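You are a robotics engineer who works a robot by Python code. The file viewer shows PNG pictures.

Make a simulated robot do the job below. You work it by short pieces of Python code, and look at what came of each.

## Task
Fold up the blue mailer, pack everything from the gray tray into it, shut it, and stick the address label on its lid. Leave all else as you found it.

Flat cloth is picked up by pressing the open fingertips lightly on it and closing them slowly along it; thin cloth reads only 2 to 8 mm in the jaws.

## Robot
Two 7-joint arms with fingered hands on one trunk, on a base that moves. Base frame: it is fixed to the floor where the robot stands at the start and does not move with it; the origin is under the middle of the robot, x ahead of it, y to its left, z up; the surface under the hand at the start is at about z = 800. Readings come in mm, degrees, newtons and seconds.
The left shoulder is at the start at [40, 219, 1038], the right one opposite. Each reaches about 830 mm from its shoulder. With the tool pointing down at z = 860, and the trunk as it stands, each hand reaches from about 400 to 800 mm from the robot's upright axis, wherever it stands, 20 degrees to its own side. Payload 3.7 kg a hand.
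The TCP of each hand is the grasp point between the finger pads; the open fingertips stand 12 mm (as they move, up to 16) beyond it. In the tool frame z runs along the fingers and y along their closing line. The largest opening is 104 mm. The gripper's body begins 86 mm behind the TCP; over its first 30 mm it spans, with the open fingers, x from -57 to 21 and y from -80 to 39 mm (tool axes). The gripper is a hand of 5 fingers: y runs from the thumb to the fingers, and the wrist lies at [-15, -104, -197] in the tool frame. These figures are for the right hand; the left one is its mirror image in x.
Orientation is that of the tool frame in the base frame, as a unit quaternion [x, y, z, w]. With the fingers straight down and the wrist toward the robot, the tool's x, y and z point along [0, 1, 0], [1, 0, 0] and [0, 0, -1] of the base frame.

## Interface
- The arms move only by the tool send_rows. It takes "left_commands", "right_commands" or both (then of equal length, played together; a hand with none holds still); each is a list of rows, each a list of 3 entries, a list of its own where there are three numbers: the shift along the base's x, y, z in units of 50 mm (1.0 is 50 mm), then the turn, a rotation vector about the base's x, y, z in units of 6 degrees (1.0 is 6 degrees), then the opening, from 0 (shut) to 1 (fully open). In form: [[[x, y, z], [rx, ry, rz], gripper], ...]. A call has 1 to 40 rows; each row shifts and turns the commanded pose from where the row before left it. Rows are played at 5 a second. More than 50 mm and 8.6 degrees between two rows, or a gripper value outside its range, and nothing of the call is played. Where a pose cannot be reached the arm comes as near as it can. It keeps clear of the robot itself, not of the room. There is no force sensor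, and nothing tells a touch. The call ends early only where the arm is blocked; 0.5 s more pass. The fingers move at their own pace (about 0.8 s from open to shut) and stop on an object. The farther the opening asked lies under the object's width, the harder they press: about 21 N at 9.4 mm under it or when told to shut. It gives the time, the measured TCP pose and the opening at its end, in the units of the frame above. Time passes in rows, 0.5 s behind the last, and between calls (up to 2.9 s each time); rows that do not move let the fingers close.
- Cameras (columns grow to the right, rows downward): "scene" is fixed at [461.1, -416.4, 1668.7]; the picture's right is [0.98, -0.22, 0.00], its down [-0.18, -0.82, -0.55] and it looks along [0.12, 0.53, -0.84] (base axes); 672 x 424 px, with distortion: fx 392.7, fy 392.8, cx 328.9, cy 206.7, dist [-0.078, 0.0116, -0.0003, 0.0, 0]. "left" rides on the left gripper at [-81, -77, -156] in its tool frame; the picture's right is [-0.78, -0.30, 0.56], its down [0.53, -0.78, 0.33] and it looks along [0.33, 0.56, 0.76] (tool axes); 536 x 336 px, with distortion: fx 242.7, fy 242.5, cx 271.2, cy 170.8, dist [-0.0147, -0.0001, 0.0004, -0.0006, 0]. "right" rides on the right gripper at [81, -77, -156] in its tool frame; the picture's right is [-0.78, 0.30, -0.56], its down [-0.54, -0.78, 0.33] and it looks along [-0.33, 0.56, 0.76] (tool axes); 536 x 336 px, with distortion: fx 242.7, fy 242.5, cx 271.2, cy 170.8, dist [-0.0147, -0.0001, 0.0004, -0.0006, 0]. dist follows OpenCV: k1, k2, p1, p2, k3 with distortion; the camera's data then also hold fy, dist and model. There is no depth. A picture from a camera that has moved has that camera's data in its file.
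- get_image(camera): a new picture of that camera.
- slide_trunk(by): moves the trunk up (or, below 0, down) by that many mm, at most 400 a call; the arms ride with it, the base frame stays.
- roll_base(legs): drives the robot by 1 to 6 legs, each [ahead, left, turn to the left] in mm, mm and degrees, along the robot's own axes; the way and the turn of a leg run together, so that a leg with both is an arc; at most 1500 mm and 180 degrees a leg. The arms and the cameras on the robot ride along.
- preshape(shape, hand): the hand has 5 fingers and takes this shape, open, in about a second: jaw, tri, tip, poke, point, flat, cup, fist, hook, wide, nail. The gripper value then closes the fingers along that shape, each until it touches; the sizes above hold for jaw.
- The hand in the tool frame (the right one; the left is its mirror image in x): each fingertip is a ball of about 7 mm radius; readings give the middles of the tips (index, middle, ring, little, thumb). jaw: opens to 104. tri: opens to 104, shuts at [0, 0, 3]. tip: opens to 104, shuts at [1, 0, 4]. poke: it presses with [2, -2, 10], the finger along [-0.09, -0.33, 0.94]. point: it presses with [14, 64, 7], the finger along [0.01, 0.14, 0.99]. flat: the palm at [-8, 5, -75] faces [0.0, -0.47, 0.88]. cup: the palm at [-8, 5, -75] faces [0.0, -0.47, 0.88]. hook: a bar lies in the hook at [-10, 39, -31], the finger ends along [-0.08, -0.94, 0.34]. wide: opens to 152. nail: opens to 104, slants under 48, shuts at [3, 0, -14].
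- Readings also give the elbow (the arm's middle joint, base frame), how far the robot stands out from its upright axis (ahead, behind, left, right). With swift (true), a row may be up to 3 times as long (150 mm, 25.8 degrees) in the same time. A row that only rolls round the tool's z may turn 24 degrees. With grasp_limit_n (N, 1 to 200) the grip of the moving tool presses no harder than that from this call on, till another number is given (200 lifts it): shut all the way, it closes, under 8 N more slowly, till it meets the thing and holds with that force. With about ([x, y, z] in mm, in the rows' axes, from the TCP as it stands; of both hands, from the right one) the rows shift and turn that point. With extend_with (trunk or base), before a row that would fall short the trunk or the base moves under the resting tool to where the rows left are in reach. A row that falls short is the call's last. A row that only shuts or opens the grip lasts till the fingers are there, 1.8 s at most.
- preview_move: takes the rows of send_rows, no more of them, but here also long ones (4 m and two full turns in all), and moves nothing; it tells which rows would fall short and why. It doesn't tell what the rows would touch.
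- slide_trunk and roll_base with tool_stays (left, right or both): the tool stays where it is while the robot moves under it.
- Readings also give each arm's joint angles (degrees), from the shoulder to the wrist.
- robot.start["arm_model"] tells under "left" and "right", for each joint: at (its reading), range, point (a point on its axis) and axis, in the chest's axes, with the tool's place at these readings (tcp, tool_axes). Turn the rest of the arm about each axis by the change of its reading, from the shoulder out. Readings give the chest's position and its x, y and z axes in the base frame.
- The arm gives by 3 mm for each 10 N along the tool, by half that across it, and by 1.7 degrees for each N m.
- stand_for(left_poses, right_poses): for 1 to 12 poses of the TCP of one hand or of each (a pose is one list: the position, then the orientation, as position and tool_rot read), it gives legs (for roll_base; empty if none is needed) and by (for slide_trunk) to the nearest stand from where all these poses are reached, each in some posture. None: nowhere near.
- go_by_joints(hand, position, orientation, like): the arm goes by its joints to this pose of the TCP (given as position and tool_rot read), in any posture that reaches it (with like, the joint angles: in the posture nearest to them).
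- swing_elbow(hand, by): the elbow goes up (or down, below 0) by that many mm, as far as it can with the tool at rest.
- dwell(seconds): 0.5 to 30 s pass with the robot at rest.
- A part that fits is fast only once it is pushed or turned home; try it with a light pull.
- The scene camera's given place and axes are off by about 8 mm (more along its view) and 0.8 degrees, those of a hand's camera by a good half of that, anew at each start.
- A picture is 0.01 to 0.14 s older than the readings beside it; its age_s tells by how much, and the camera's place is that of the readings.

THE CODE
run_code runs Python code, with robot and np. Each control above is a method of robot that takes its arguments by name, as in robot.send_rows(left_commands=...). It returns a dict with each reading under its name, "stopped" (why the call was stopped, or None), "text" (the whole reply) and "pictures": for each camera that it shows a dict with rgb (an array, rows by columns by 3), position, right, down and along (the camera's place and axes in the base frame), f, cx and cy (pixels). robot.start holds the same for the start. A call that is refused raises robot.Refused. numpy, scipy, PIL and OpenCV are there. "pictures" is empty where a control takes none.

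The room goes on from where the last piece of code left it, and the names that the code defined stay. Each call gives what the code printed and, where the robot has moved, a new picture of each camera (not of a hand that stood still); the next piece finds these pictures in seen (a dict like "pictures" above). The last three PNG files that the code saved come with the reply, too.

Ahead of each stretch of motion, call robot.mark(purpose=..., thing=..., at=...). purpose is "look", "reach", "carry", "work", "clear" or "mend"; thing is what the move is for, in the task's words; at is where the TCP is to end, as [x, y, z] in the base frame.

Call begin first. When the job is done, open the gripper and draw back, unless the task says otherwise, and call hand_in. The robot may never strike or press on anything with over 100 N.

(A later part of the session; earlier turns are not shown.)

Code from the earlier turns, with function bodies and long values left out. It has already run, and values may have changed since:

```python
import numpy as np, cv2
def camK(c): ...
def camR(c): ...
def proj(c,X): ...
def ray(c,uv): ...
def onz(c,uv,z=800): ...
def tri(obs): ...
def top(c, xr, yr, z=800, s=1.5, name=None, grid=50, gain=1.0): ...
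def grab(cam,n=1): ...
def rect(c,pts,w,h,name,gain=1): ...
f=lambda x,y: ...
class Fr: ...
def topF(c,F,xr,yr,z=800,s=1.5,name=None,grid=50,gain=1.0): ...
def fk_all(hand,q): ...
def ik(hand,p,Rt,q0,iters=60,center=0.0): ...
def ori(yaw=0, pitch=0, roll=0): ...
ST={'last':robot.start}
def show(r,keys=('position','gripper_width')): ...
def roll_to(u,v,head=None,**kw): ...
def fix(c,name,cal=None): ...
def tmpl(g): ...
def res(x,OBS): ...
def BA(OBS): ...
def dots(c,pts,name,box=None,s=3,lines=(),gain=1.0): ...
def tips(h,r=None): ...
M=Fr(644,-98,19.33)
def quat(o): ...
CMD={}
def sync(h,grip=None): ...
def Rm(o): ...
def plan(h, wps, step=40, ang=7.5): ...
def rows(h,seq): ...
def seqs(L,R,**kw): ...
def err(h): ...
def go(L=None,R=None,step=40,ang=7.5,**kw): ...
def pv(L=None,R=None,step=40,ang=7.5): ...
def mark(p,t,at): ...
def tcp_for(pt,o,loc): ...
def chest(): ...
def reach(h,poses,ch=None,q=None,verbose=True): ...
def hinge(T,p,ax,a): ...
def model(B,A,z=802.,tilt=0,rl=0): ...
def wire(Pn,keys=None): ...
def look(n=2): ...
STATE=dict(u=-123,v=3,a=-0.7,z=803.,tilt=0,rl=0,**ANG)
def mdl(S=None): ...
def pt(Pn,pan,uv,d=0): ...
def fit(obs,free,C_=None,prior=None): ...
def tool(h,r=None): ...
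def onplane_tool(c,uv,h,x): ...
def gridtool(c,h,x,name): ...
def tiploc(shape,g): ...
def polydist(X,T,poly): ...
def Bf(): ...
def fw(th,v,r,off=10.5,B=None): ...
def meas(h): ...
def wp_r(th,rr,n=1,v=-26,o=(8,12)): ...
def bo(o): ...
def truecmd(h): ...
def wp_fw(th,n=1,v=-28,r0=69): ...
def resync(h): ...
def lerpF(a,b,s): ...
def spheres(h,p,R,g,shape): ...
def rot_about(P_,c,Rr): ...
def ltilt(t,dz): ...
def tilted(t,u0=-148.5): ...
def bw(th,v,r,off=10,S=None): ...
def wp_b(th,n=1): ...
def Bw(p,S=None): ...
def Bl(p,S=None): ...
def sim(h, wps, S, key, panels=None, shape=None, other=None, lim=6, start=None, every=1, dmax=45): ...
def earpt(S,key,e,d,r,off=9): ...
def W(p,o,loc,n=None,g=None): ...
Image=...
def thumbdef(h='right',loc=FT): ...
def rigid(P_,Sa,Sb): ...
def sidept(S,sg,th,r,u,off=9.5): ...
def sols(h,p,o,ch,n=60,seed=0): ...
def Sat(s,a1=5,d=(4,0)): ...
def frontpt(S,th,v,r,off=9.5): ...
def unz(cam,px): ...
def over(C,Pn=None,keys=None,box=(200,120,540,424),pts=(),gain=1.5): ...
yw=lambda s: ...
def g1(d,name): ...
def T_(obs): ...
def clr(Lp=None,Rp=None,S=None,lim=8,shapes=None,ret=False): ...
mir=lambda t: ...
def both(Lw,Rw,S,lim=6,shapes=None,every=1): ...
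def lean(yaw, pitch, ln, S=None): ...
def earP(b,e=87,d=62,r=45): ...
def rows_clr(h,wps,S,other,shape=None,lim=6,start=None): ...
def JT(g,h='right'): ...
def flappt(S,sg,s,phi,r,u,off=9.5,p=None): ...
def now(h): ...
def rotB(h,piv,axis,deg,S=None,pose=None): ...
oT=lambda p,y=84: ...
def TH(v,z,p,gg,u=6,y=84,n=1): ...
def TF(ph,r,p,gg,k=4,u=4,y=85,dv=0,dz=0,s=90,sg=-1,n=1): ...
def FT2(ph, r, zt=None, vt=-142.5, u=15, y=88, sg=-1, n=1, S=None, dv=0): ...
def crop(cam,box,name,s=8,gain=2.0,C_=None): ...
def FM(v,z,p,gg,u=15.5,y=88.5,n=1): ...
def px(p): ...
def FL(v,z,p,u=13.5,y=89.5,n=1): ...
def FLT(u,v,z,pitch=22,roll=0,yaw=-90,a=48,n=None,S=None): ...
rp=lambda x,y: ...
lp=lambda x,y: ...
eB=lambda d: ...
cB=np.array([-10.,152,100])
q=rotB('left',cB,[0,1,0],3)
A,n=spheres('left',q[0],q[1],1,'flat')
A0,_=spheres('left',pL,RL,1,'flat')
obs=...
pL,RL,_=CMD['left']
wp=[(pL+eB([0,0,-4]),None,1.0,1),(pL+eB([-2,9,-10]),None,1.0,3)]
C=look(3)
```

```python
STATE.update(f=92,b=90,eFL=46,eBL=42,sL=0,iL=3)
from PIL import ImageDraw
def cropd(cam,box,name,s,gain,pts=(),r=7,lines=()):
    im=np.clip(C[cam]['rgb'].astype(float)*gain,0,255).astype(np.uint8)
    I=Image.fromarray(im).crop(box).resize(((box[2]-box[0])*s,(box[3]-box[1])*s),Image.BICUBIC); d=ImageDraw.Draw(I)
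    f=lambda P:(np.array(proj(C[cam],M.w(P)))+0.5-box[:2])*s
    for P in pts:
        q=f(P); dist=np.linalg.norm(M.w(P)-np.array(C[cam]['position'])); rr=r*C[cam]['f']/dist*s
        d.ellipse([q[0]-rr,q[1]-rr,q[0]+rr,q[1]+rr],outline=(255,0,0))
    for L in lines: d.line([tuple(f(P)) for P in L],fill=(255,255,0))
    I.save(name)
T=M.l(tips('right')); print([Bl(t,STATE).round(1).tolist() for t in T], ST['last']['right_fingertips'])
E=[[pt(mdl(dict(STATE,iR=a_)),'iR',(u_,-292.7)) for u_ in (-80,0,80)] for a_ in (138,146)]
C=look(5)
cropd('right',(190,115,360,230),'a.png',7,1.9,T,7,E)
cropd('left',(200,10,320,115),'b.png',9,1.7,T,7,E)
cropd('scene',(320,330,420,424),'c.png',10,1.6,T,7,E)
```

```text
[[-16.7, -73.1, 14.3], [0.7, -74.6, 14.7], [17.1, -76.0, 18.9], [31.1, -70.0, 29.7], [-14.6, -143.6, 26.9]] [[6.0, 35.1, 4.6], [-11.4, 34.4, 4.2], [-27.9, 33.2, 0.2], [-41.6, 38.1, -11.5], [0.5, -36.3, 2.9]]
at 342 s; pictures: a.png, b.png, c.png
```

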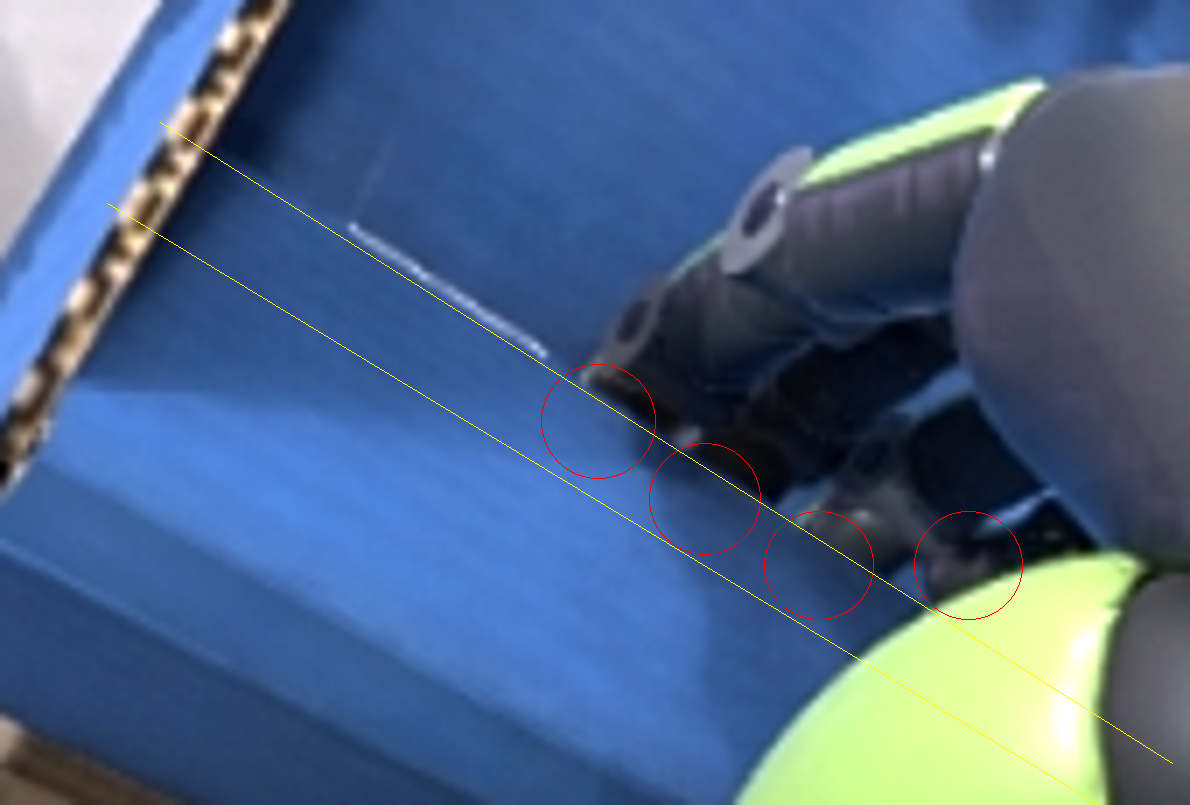

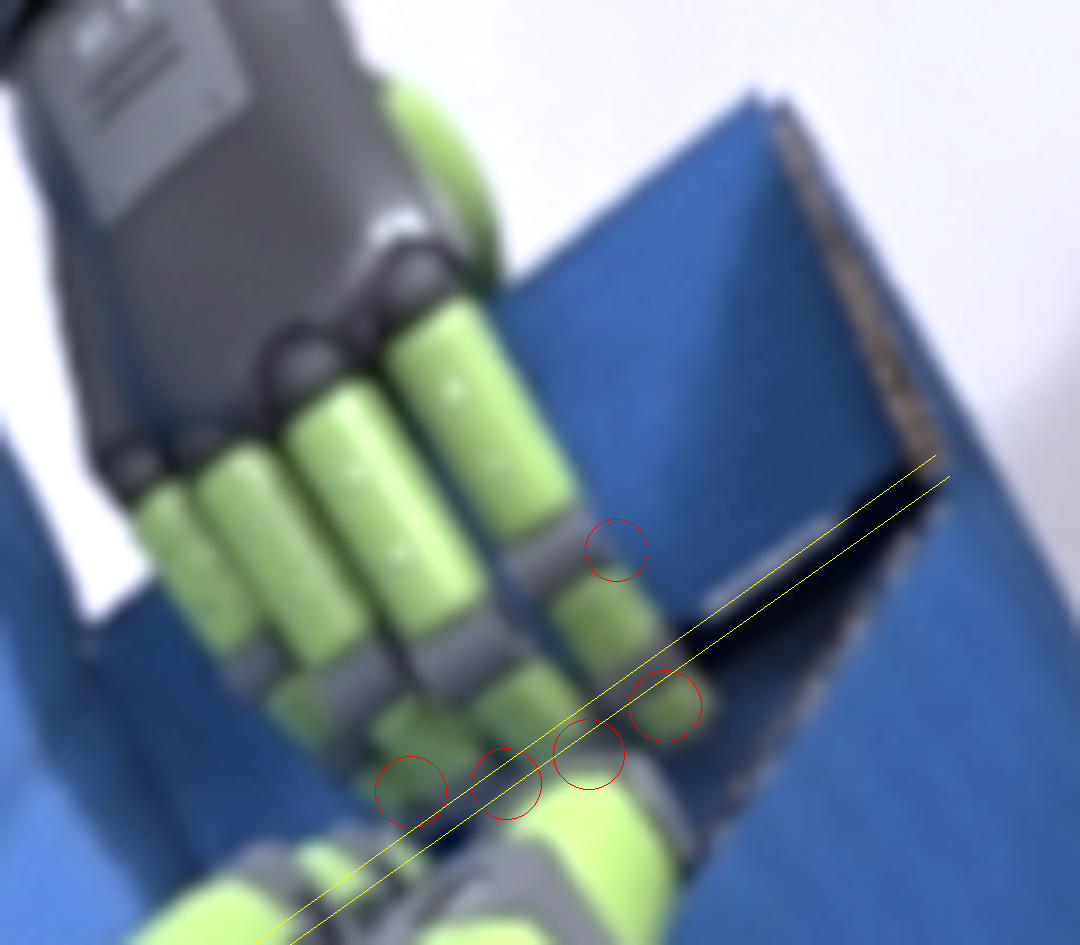

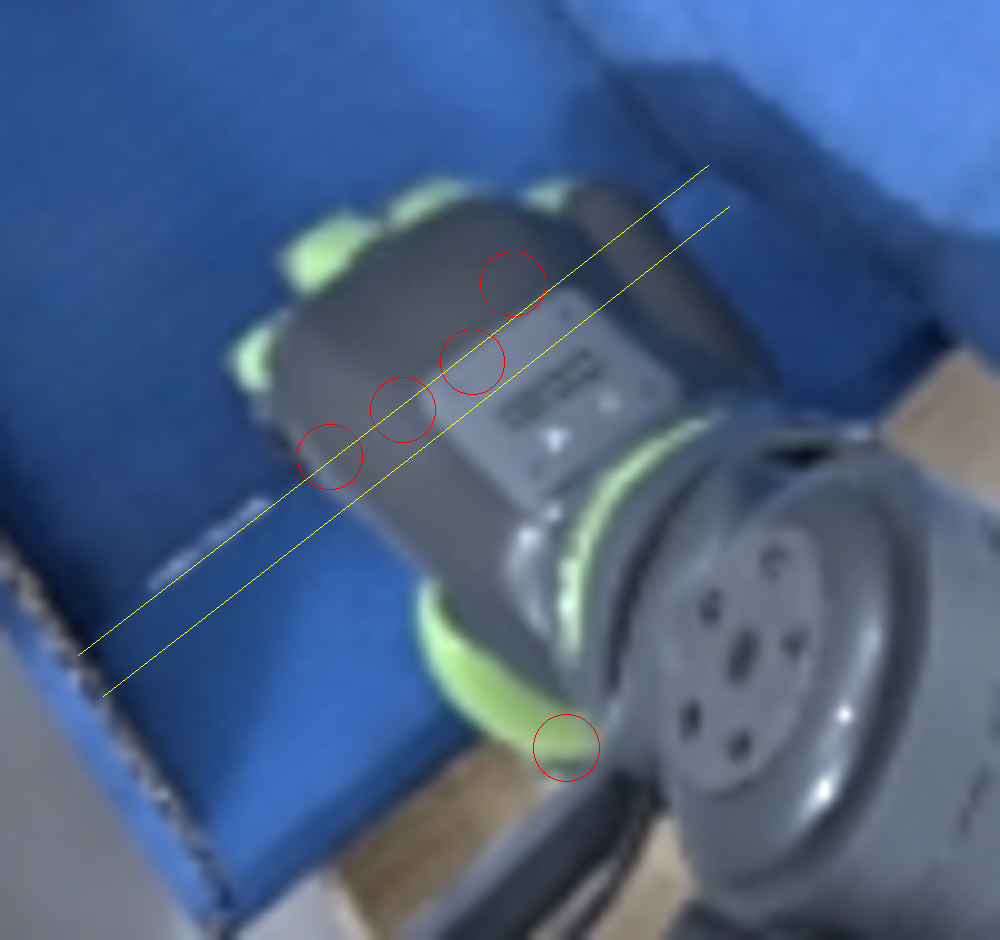

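```python
p0=CMD['right'][0].copy()
wp=[(p0+eB([0,4+4.6*i,0]),None,0.55+0.09*(i+1),1) for i in range(3)]
mark('mend','blue mailer: get the fingertips onto the right flap',wp[-1][0])
go(None,wp)
C=look(3)
T=M.l(tips('right')); print([Bl(t,STATE).round(1).tolist() for t in T])
over(C)
```

```text
t 343.6 stopped None base [-3.8, -332.3, 18.8] chest [-1.8, -333.6, 1036.6]
  left M [-169.1  134.9  809.9] w 0.1 flat q [48, 35, -32, 77, 104, -80, -59]
  right M [-150.4 -160.6  826.7] w 88.2 jaw q [78, 34, -69, 73, 100, -84, -54]
  err right [ 0.9 -4.4  0.2] [0.8 0.2 0.1] tips [[-158.6, -111.1, 814.5], [-140.6, -111.2, 816.0], [-148.9, -220.8, 834.8]]
[[-15.4, -49.7, 12.0], [2.5, -50.9, 13.5], [19.4, -51.4, 15.9], [32.7, -50.3, 32.4], [-13.0, -159.8, 32.3]]
at 344 s; pictures: scene, right, a.png, b.png, c.png
```

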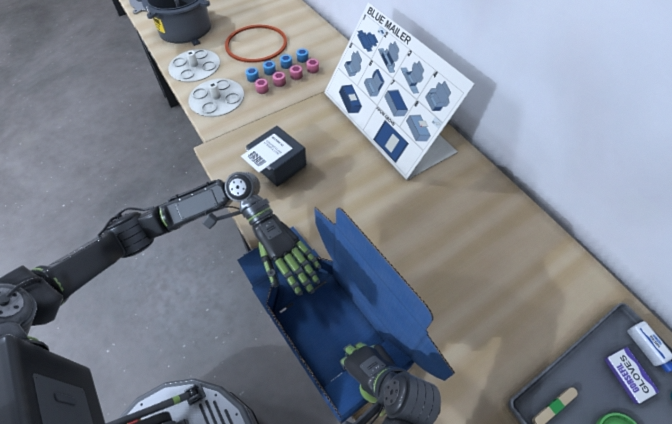

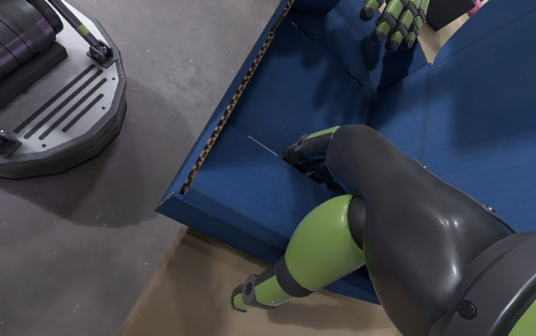

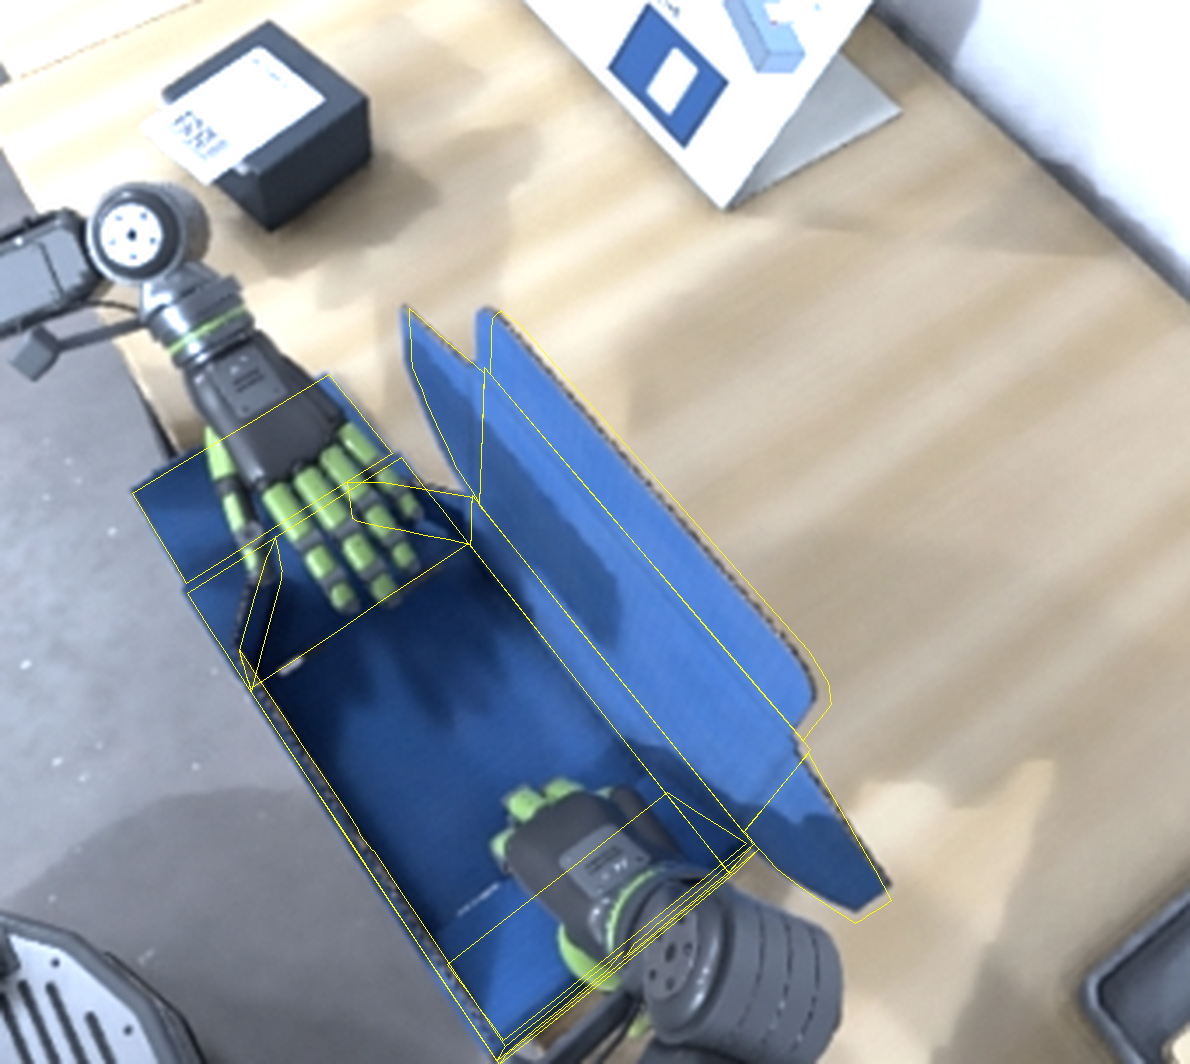

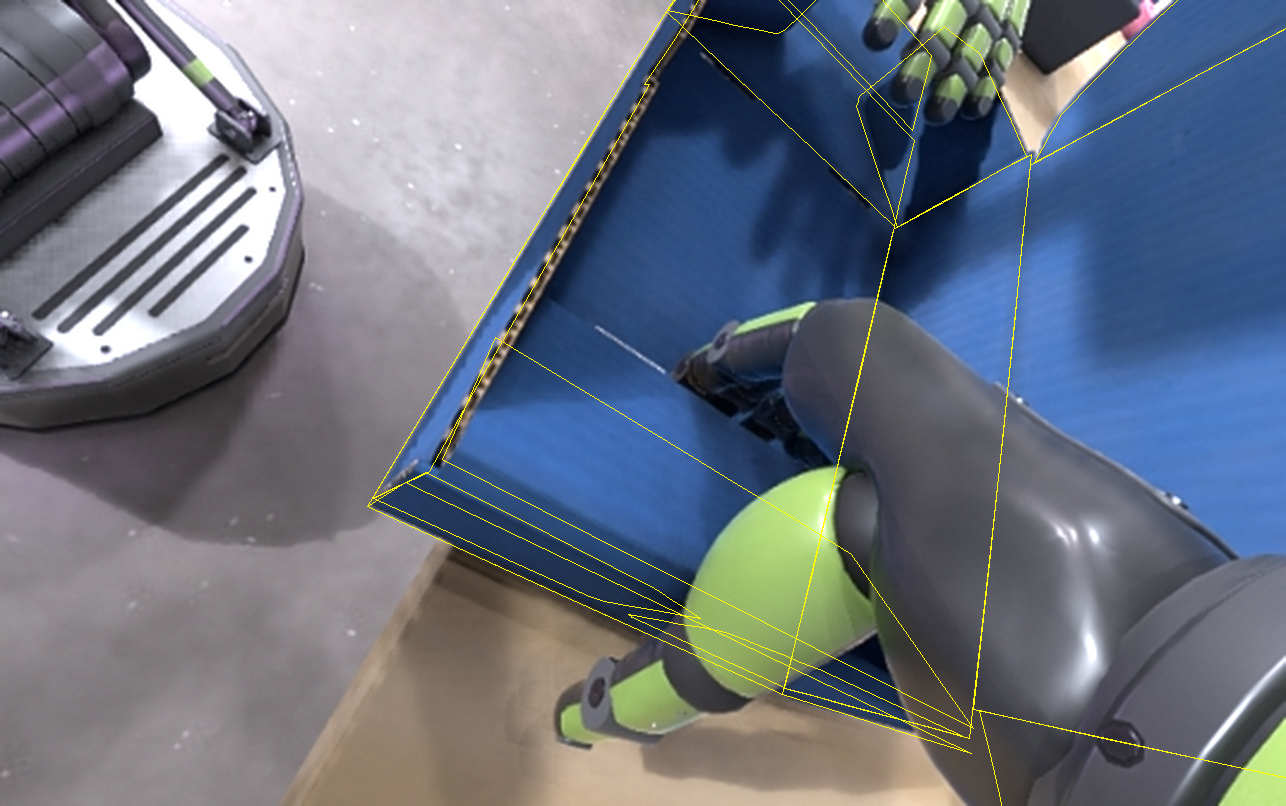

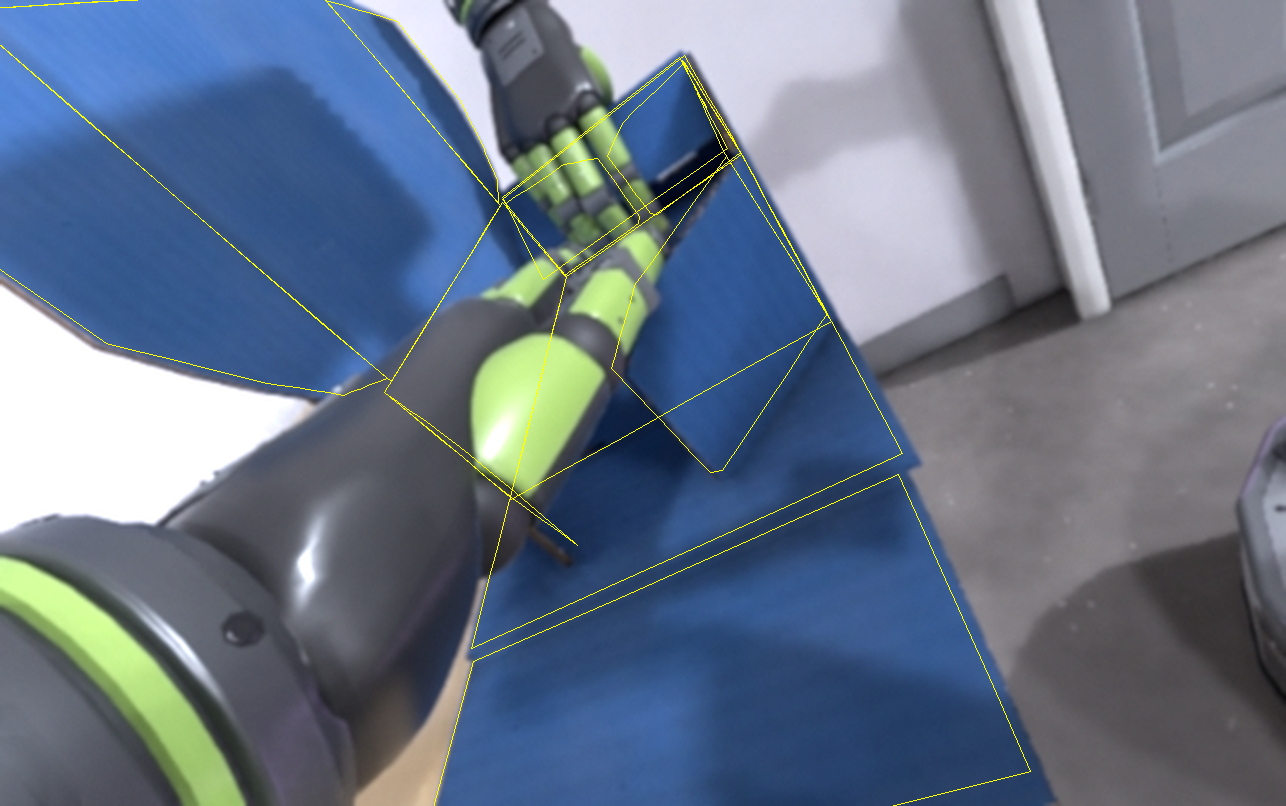

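```python
obs=[('right','f',(-163,-129),(440,462)),('right','base',(-85.5,-131.5),(366,503)),('right','sR',(-85.5,-210),(420,462)),('right','iR',((-80,-292.7),(80,-292.7)),(552,302)),('right','iR',((-80,-292.7),(80,-292.7)),(745,423)),
('left','f',(-163,129),(733,163)),('left','f',(-163,-129),(690,54)),('left','sL',(-85.5,210),(920,465)),('left','iR',((-80,-292.7),(80,-292.7)),(700,149)),('left','eFL',(-92,210),(719,478)),('left','eBL',(92,210),(570,565)),('left','dR',(300,-189.6),(330,0)),('left','dL',(236,189.6),(105,346)),
('scene','dL',(300,189.6),(403,304)),('scene','dR',(300,-189.6),(892,884)),('scene','dR',(236,-189.6),(855,912)),('scene','f',(-163,129),(238,650)),('scene','iL',(-80,292.7),(130,492)),('scene','iL',(80,292.7),(326,374)),('right','b',(163,129),(1033,152))]
fit(obs,['u','v','a','z','tilt','rl','f','b','sR','iR','sL','iL','eFL','eBL','dR'])
T=M.l(tips('right')); print([Bl(t,STATE).round(1).tolist() for t in T], ST['last']['right_fingertips'])
E=[[pt(mdl(),'iR',(u_,-292.7)) for u_ in (-80,0,80)]]; print(Bl(E[0][1],STATE))
cropd('right',(140,105,360,260),'a.png',6,1.9,T,7,E)
cropd('left',(200,10,320,115),'b.png',9,1.7,T,7,E)
cropd('scene',(310,320,420,424),'c.png',10,1.6,T,7,E)
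```

```text
{'u': -146.8, 'v': -60.9, 'a': 4.2, 'z': 802.4, 'tilt': 1.2, 'rl': -1.7, 'f': 93.1, 'b': 89.0, 'sR': 90.5, 'iR': 124.4, 'sL': -1.7, 'iL': 16.2, 'eFL': 46.9, 'eBL': 35.9, 'dR': 4.4} res [ 0.3  2.8  2.8  0.2  0.6  1.5  4.9  1.6  1.1  0.1  1.5 22.5  2.9  1.4
  1.3  0.6  0.5  1.   0.5  2.4]
[[-15.5, -49.3, 12.0], [2.4, -50.7, 13.5], [19.3, -51.3, 15.9], [32.6, -50.2, 32.4], [-13.9, -159.4, 32.3]] [[7.3, 50.8, 5.0], [-10.7, 50.2, 3.5], [-27.6, 50.2, 1.0], [-40.7, 49.6, -15.6], [-0.5, -60.8, 0.6]]
[ -0.75427844 -60.92056592  38.17337247]
at 344 s; pictures: a.png, b.png, c.png
```

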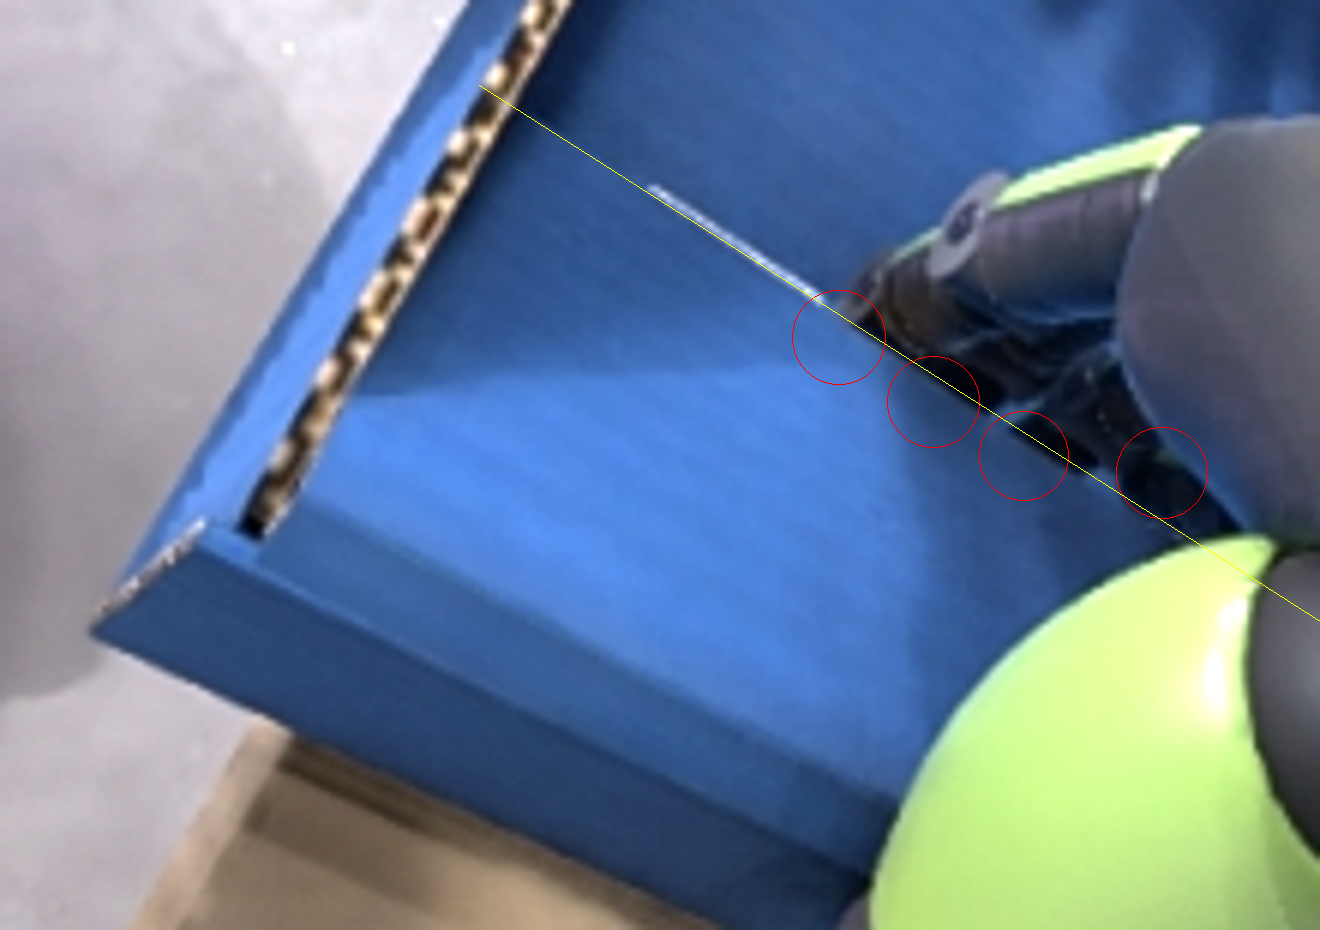

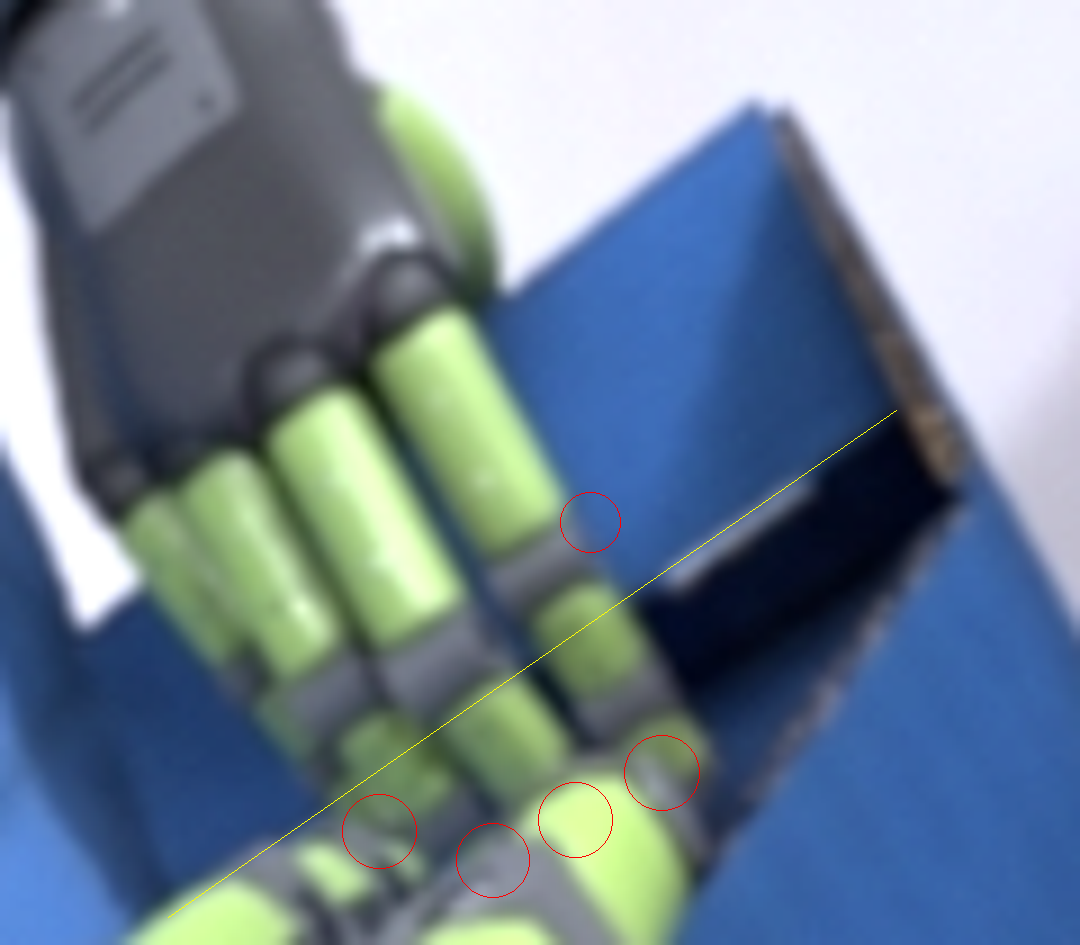

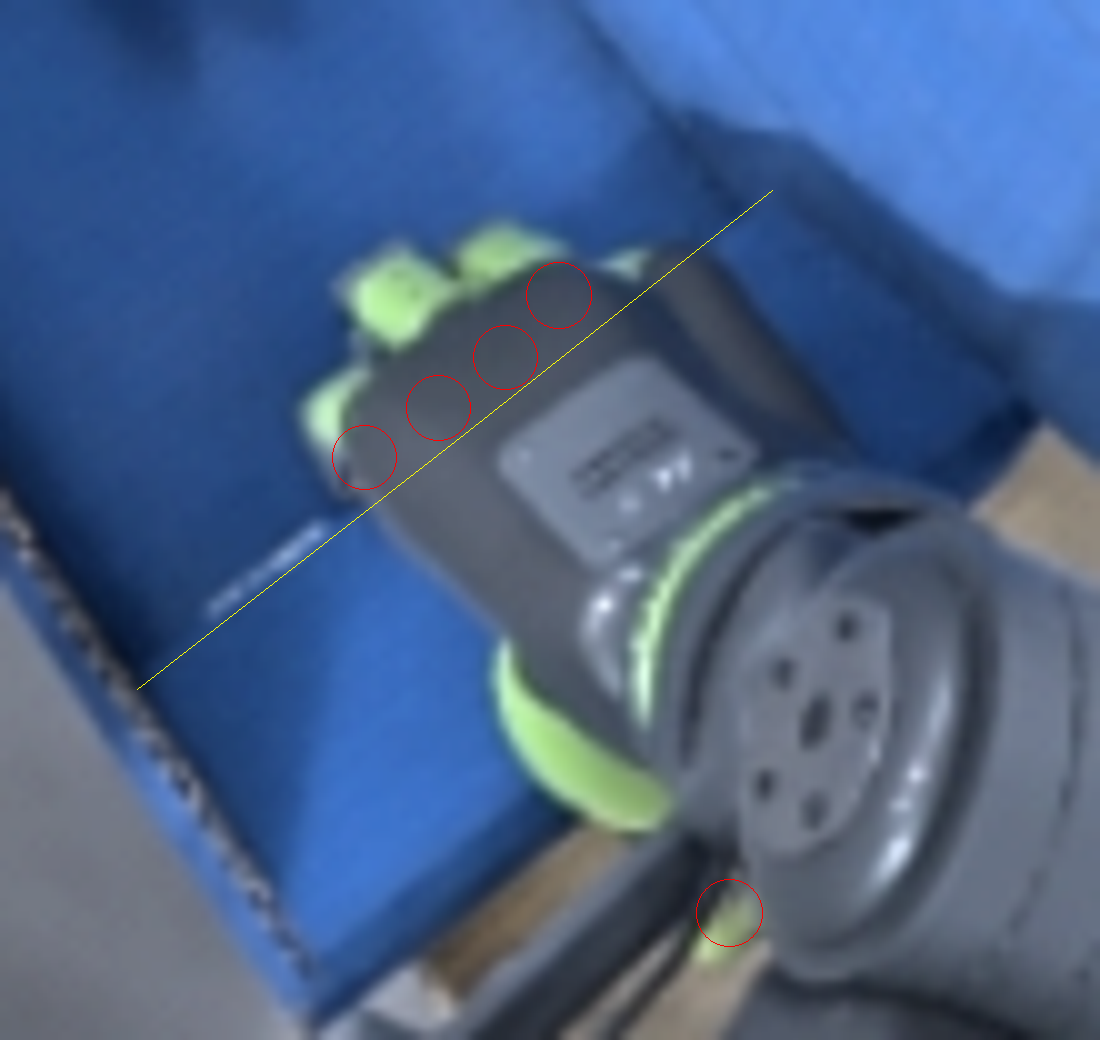

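```python
RB=dict(STATE); STATE.update(z=800.5,tilt=0,rl=0)
p0=CMD['right'][0].copy()
gp=0.21
top=TH(-142.5,96,3,gp,-10,85)
print(top[0], Bl(top[0],STATE), Bl(p0,STATE))
wp=[(p0+eB([0,3,14]),None,0.82,1),(p0+eB([0,3,48]),None,0.82,1),(top[0]+eB([0,8,-4]),top[1],0.5,2),(top[0],top[1],gp,2)]
rows_clr('right',wp,RB,None)
pv(None,wp)
```

```text
[-146.0054315  -184.95333941  902.27637269] [  -8.36599947 -123.82328852   99.77637269] [-11.58368036 -94.7020876   24.01269385]
0 r:eFR thumbP-1,thumb1 | r:sR thenar-3,thumbP-10,thumb-2 | r:iR thenar-7,thumbP-4
1 r:sR thumb2
2 
3 
4 
5 
6 every row is in reach
right fingertips at the last pose, as now bent (base frame): [[546.0, -275.0, 900.0], [562.0, -270.0, 900.0], [578.0, -264.0, 903.0], [591.0, -261.0, 920.0], [587.0, -377.0, 898.0]]
at 344 s; pictures: scene
```

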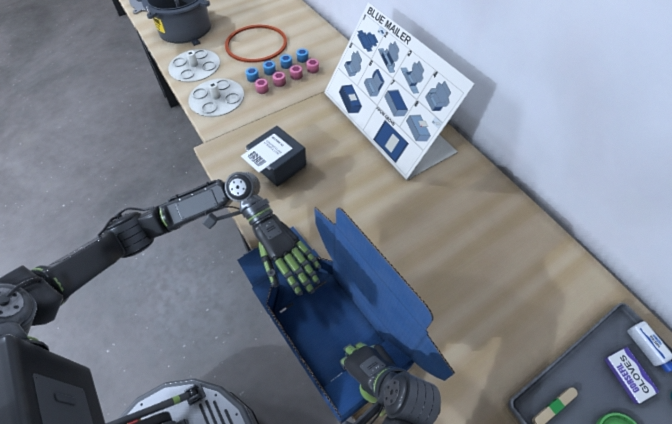

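```python
p0,R0,_=CMD['right']
t2=TH(-150,64,6,1.0,-11,85)
wp=[(p0+eB([0,-5,3]),None,1.0,1),(p0+eB([0,-4,16]),None,1.0,1),(t2[0],t2[1],1.0,3)]
rows_clr('right',wp,RB,None)
mark('mend','blue mailer: get the fingertips onto the right flap',wp[-1][0])
go(None,wp)
C=look(3)
T=M.l(tips('right')); print([Bl(t,STATE).round(1).tolist() for t in T], ST['last']['right_fingertips'])
over(C)
```

```text
0 r:base middle5 | r:eFR thenar2,thumbP2 | r:sR thenar-10,thumbP-7 | r:iR index5,thenar-6,thumbP3
1 r:sR thenar-1,thumbP-2 | r:iR thenar3,thumbP6
2 r:sR thumbP2
3 r:sR thumbP5
4 r:sR thumbP6,thumb6
t 345.9 stopped None base [-3.9, -332.2, 18.8] chest [-3.6, -332.6, 1037.6]
  left M [-170.6  135.8  809.4] w 0.1 flat q [48, 35, -32, 78, 104, -80, -60]
  right M [-146.7 -150.8  873.6] w 95.2 jaw q [78, 36, -63, 72, 110, -81, -57]
  err right [-0.8  1.  -1.2] [-0.2 -0.1 -0. ] tips [[-151.5, -93.8, 876.0], [-135.2, -91.3, 876.5], [-148.0, -209.2, 866.4]]
[[-7.2, -32.5, 73.5], [9.3, -31.2, 74.0], [26.6, -32.6, 77.5], [41.5, -38.6, 96.0], [-12.1, -147.9, 63.9]] [[5.6, 56.9, 3.3], [-10.7, 59.7, 3.2], [-28.1, 60.2, -0.3], [-43.5, 57.4, -19.1], [0.5, -58.8, 1.3]]
at 352 s; pictures: scene, right, left, a.png, b.png, c.png
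```

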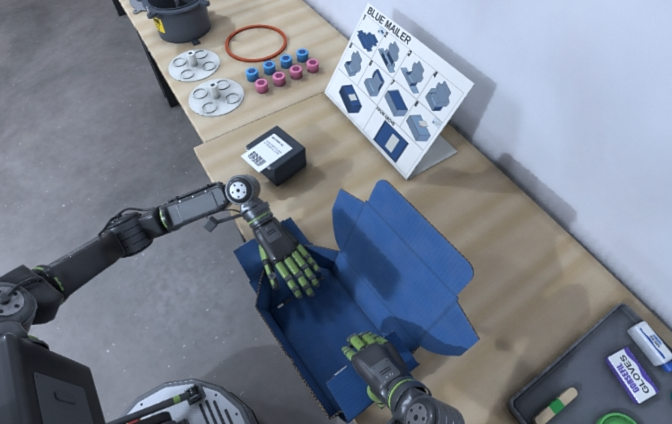

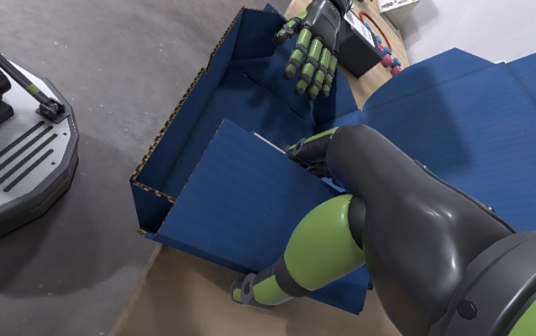

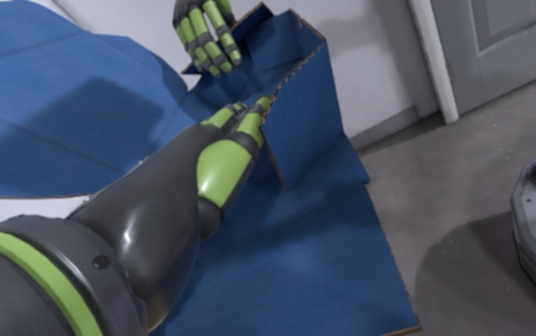

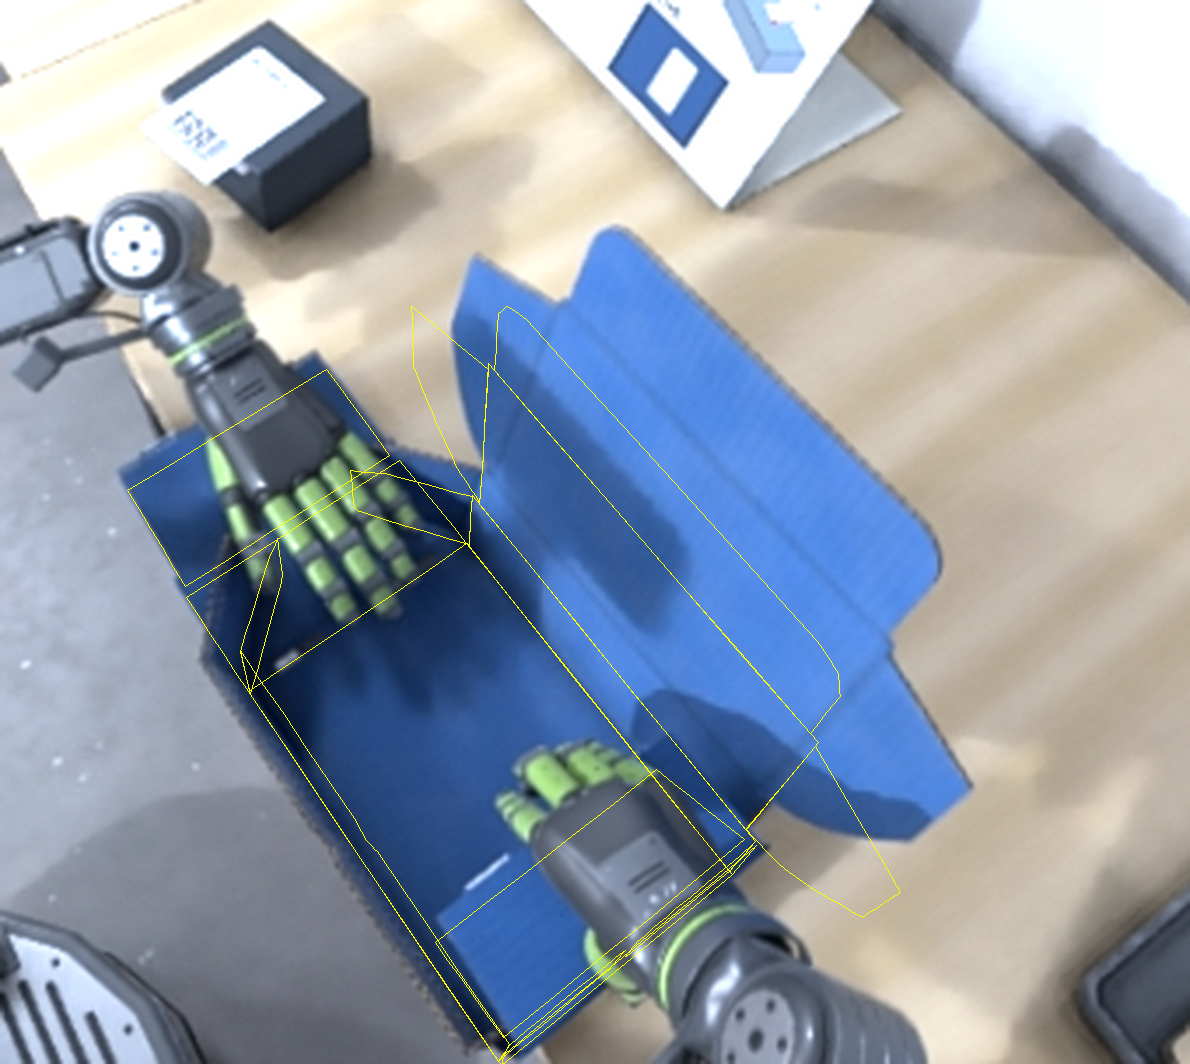

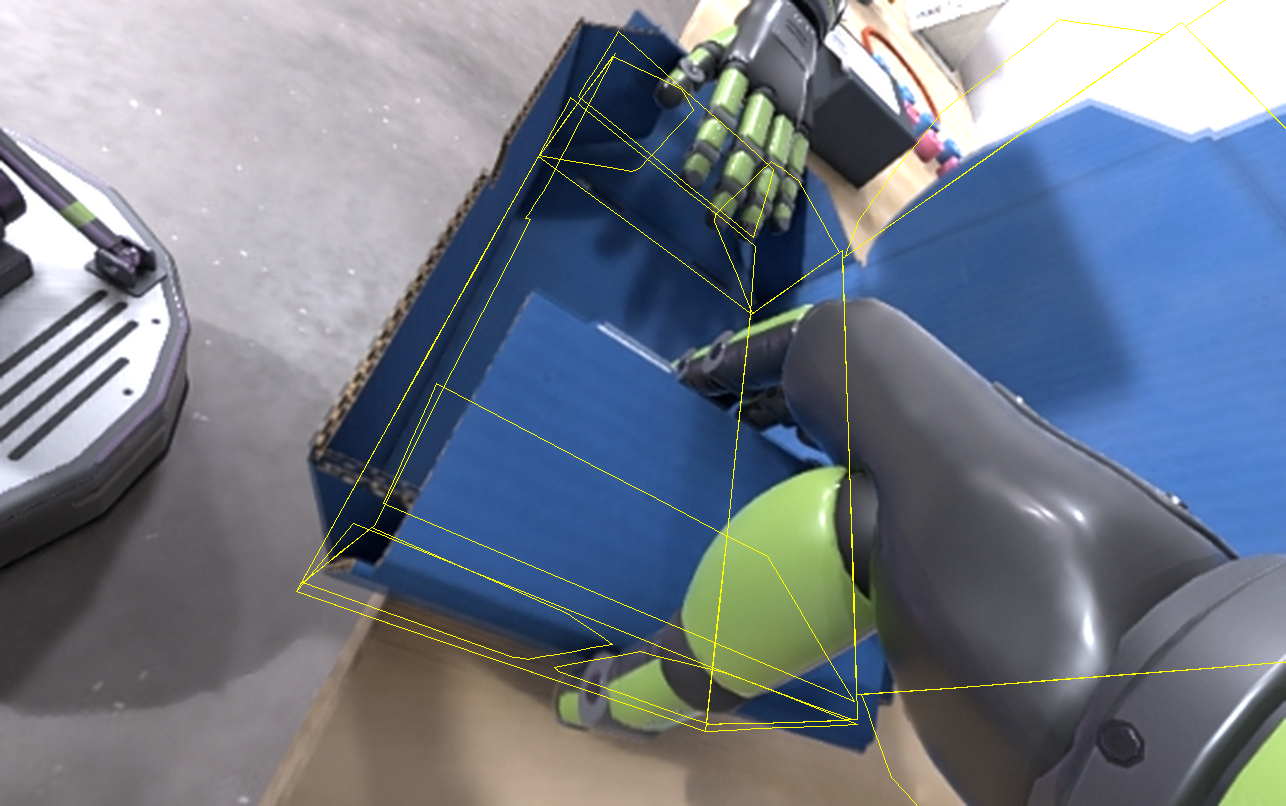

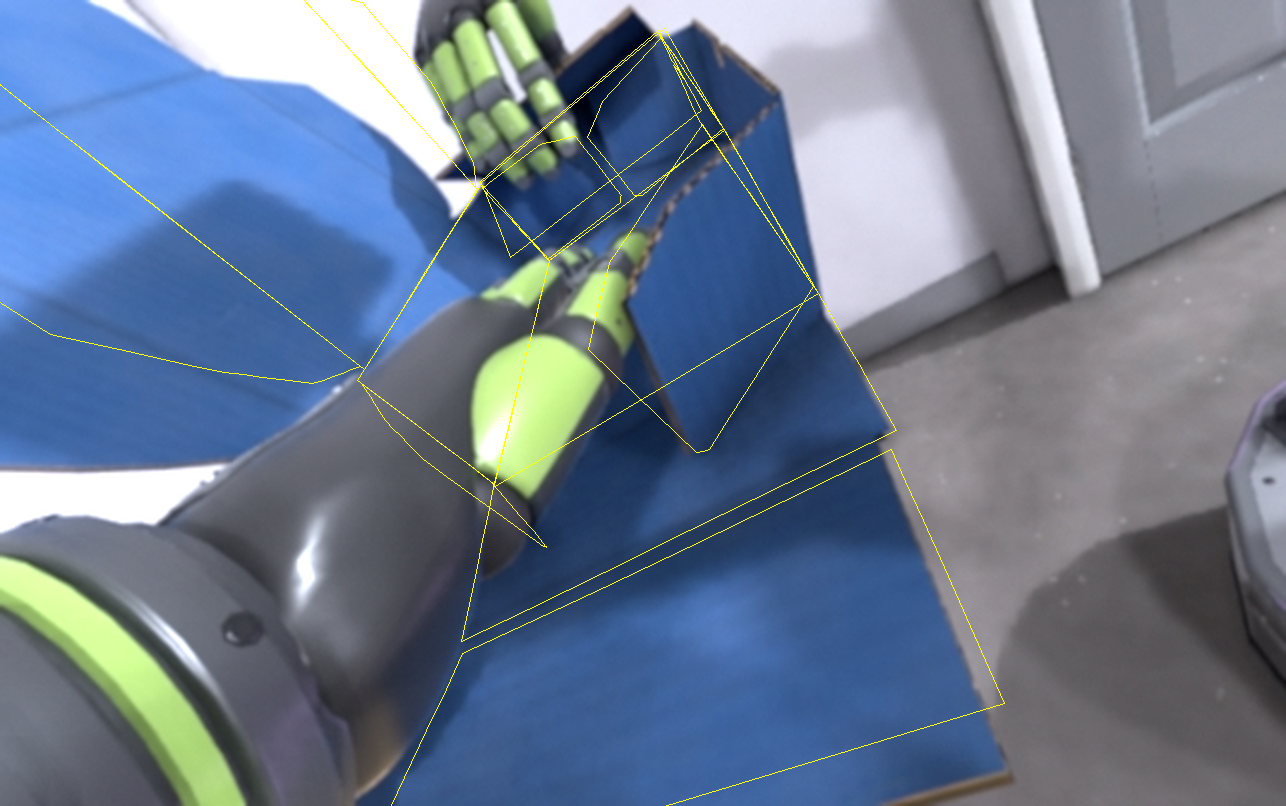

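```python
STATE.update(f=74,b=73,eFL=35,eBL=25,sL=18,iL=8,sR=80,iR=90,pR=40,eFR=90,eBR=90)
obs=[('right','f',(-163,-129),(313,457)),('right','f',(-163,129),(582,20)),('right','sR',(-85.5,-210),(330,571)),('right','iR',(-80,-292.7),(534,291)),('right','iR',((-80,-292.7),(80,-292.7)),(770,438)),('right','sR',(85.5,-210),(864,752)),
('left','f',(-163,129),(779,92)),('left','f',(-163,-129),(695,22)),('left','sL',(-85.5,210),(888,436)),('left','iR',(-80,-292.7),(630,9)),('left','eFL',(-92,210),(684,455)),('left','eFL',(-146,210),(629,300)),('left','base',(-85.5,131.5),(823,314)),('left','dR',(300,-189.6),(308,85)),('left','iL',(-80,292.7),(1010,775)),
('scene','dL',(300,189.6),(476,254)),('scene','dR',(300,-189.6),(972,786)),('scene','dR',(236,-189.6),(912,841)),('scene','f',(-163,129),(203,657)),('scene','iL',(-80,292.7),(119,472)),('scene','iL',(80,292.7),(316,351)),('scene','iR',(-80,-292.7),(437,920)),('right','b',(163,129),(860,265)),('right','dL',(300,189.6),(1090,101)),('scene','eBL',((161,129),(157,186)),(400,447))]
fit(obs,['u','v','a','z','tilt','rl','f','b','sR','iR','sL','iL','eFL','eBL','dR','lid'])
T=M.l(tips('right')); print([Bl(t,STATE).round(1).tolist() for t in T])
T=M.l(tips('left')); print([Bl(t,STATE).round(1).tolist() for t in T])
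over(C)
```

```text
{'u': -143.6, 'v': -48.6, 'a': 4.5, 'z': 798.4, 'tilt': 0.0, 'rl': 0.2, 'f': 75.1, 'b': 73.5, 'sR': 76.0, 'iR': 86.0, 'sL': 7.1, 'iL': 5.0, 'eFL': 40.2, 'eBL': 45.1, 'dR': -1.0, 'lid': 1.2} res [2.1 0.7 9.  1.9 0.  3.7 4.5 2.4 1.3 0.2 4.8 1.  1.5 2.6 1.1 1.8 0.9 1.5
 0.7 0.7 1.  1.6 0.3 0.7 0. ]
[[-11.5, -44.5, 73.5], [5.0, -43.2, 74.0], [22.3, -44.7, 77.5], [37.2, -50.8, 96.0], [-17.0, -159.8, 63.9]]
[[-19.3, 107.4, 68.0], [4.1, 96.7, 65.6], [25.2, 106.5, 65.9], [47.4, 131.9, 67.7], [-45.5, 151.1, 74.5]]
at 352 s; pictures: a.png, b.png, c.png
```

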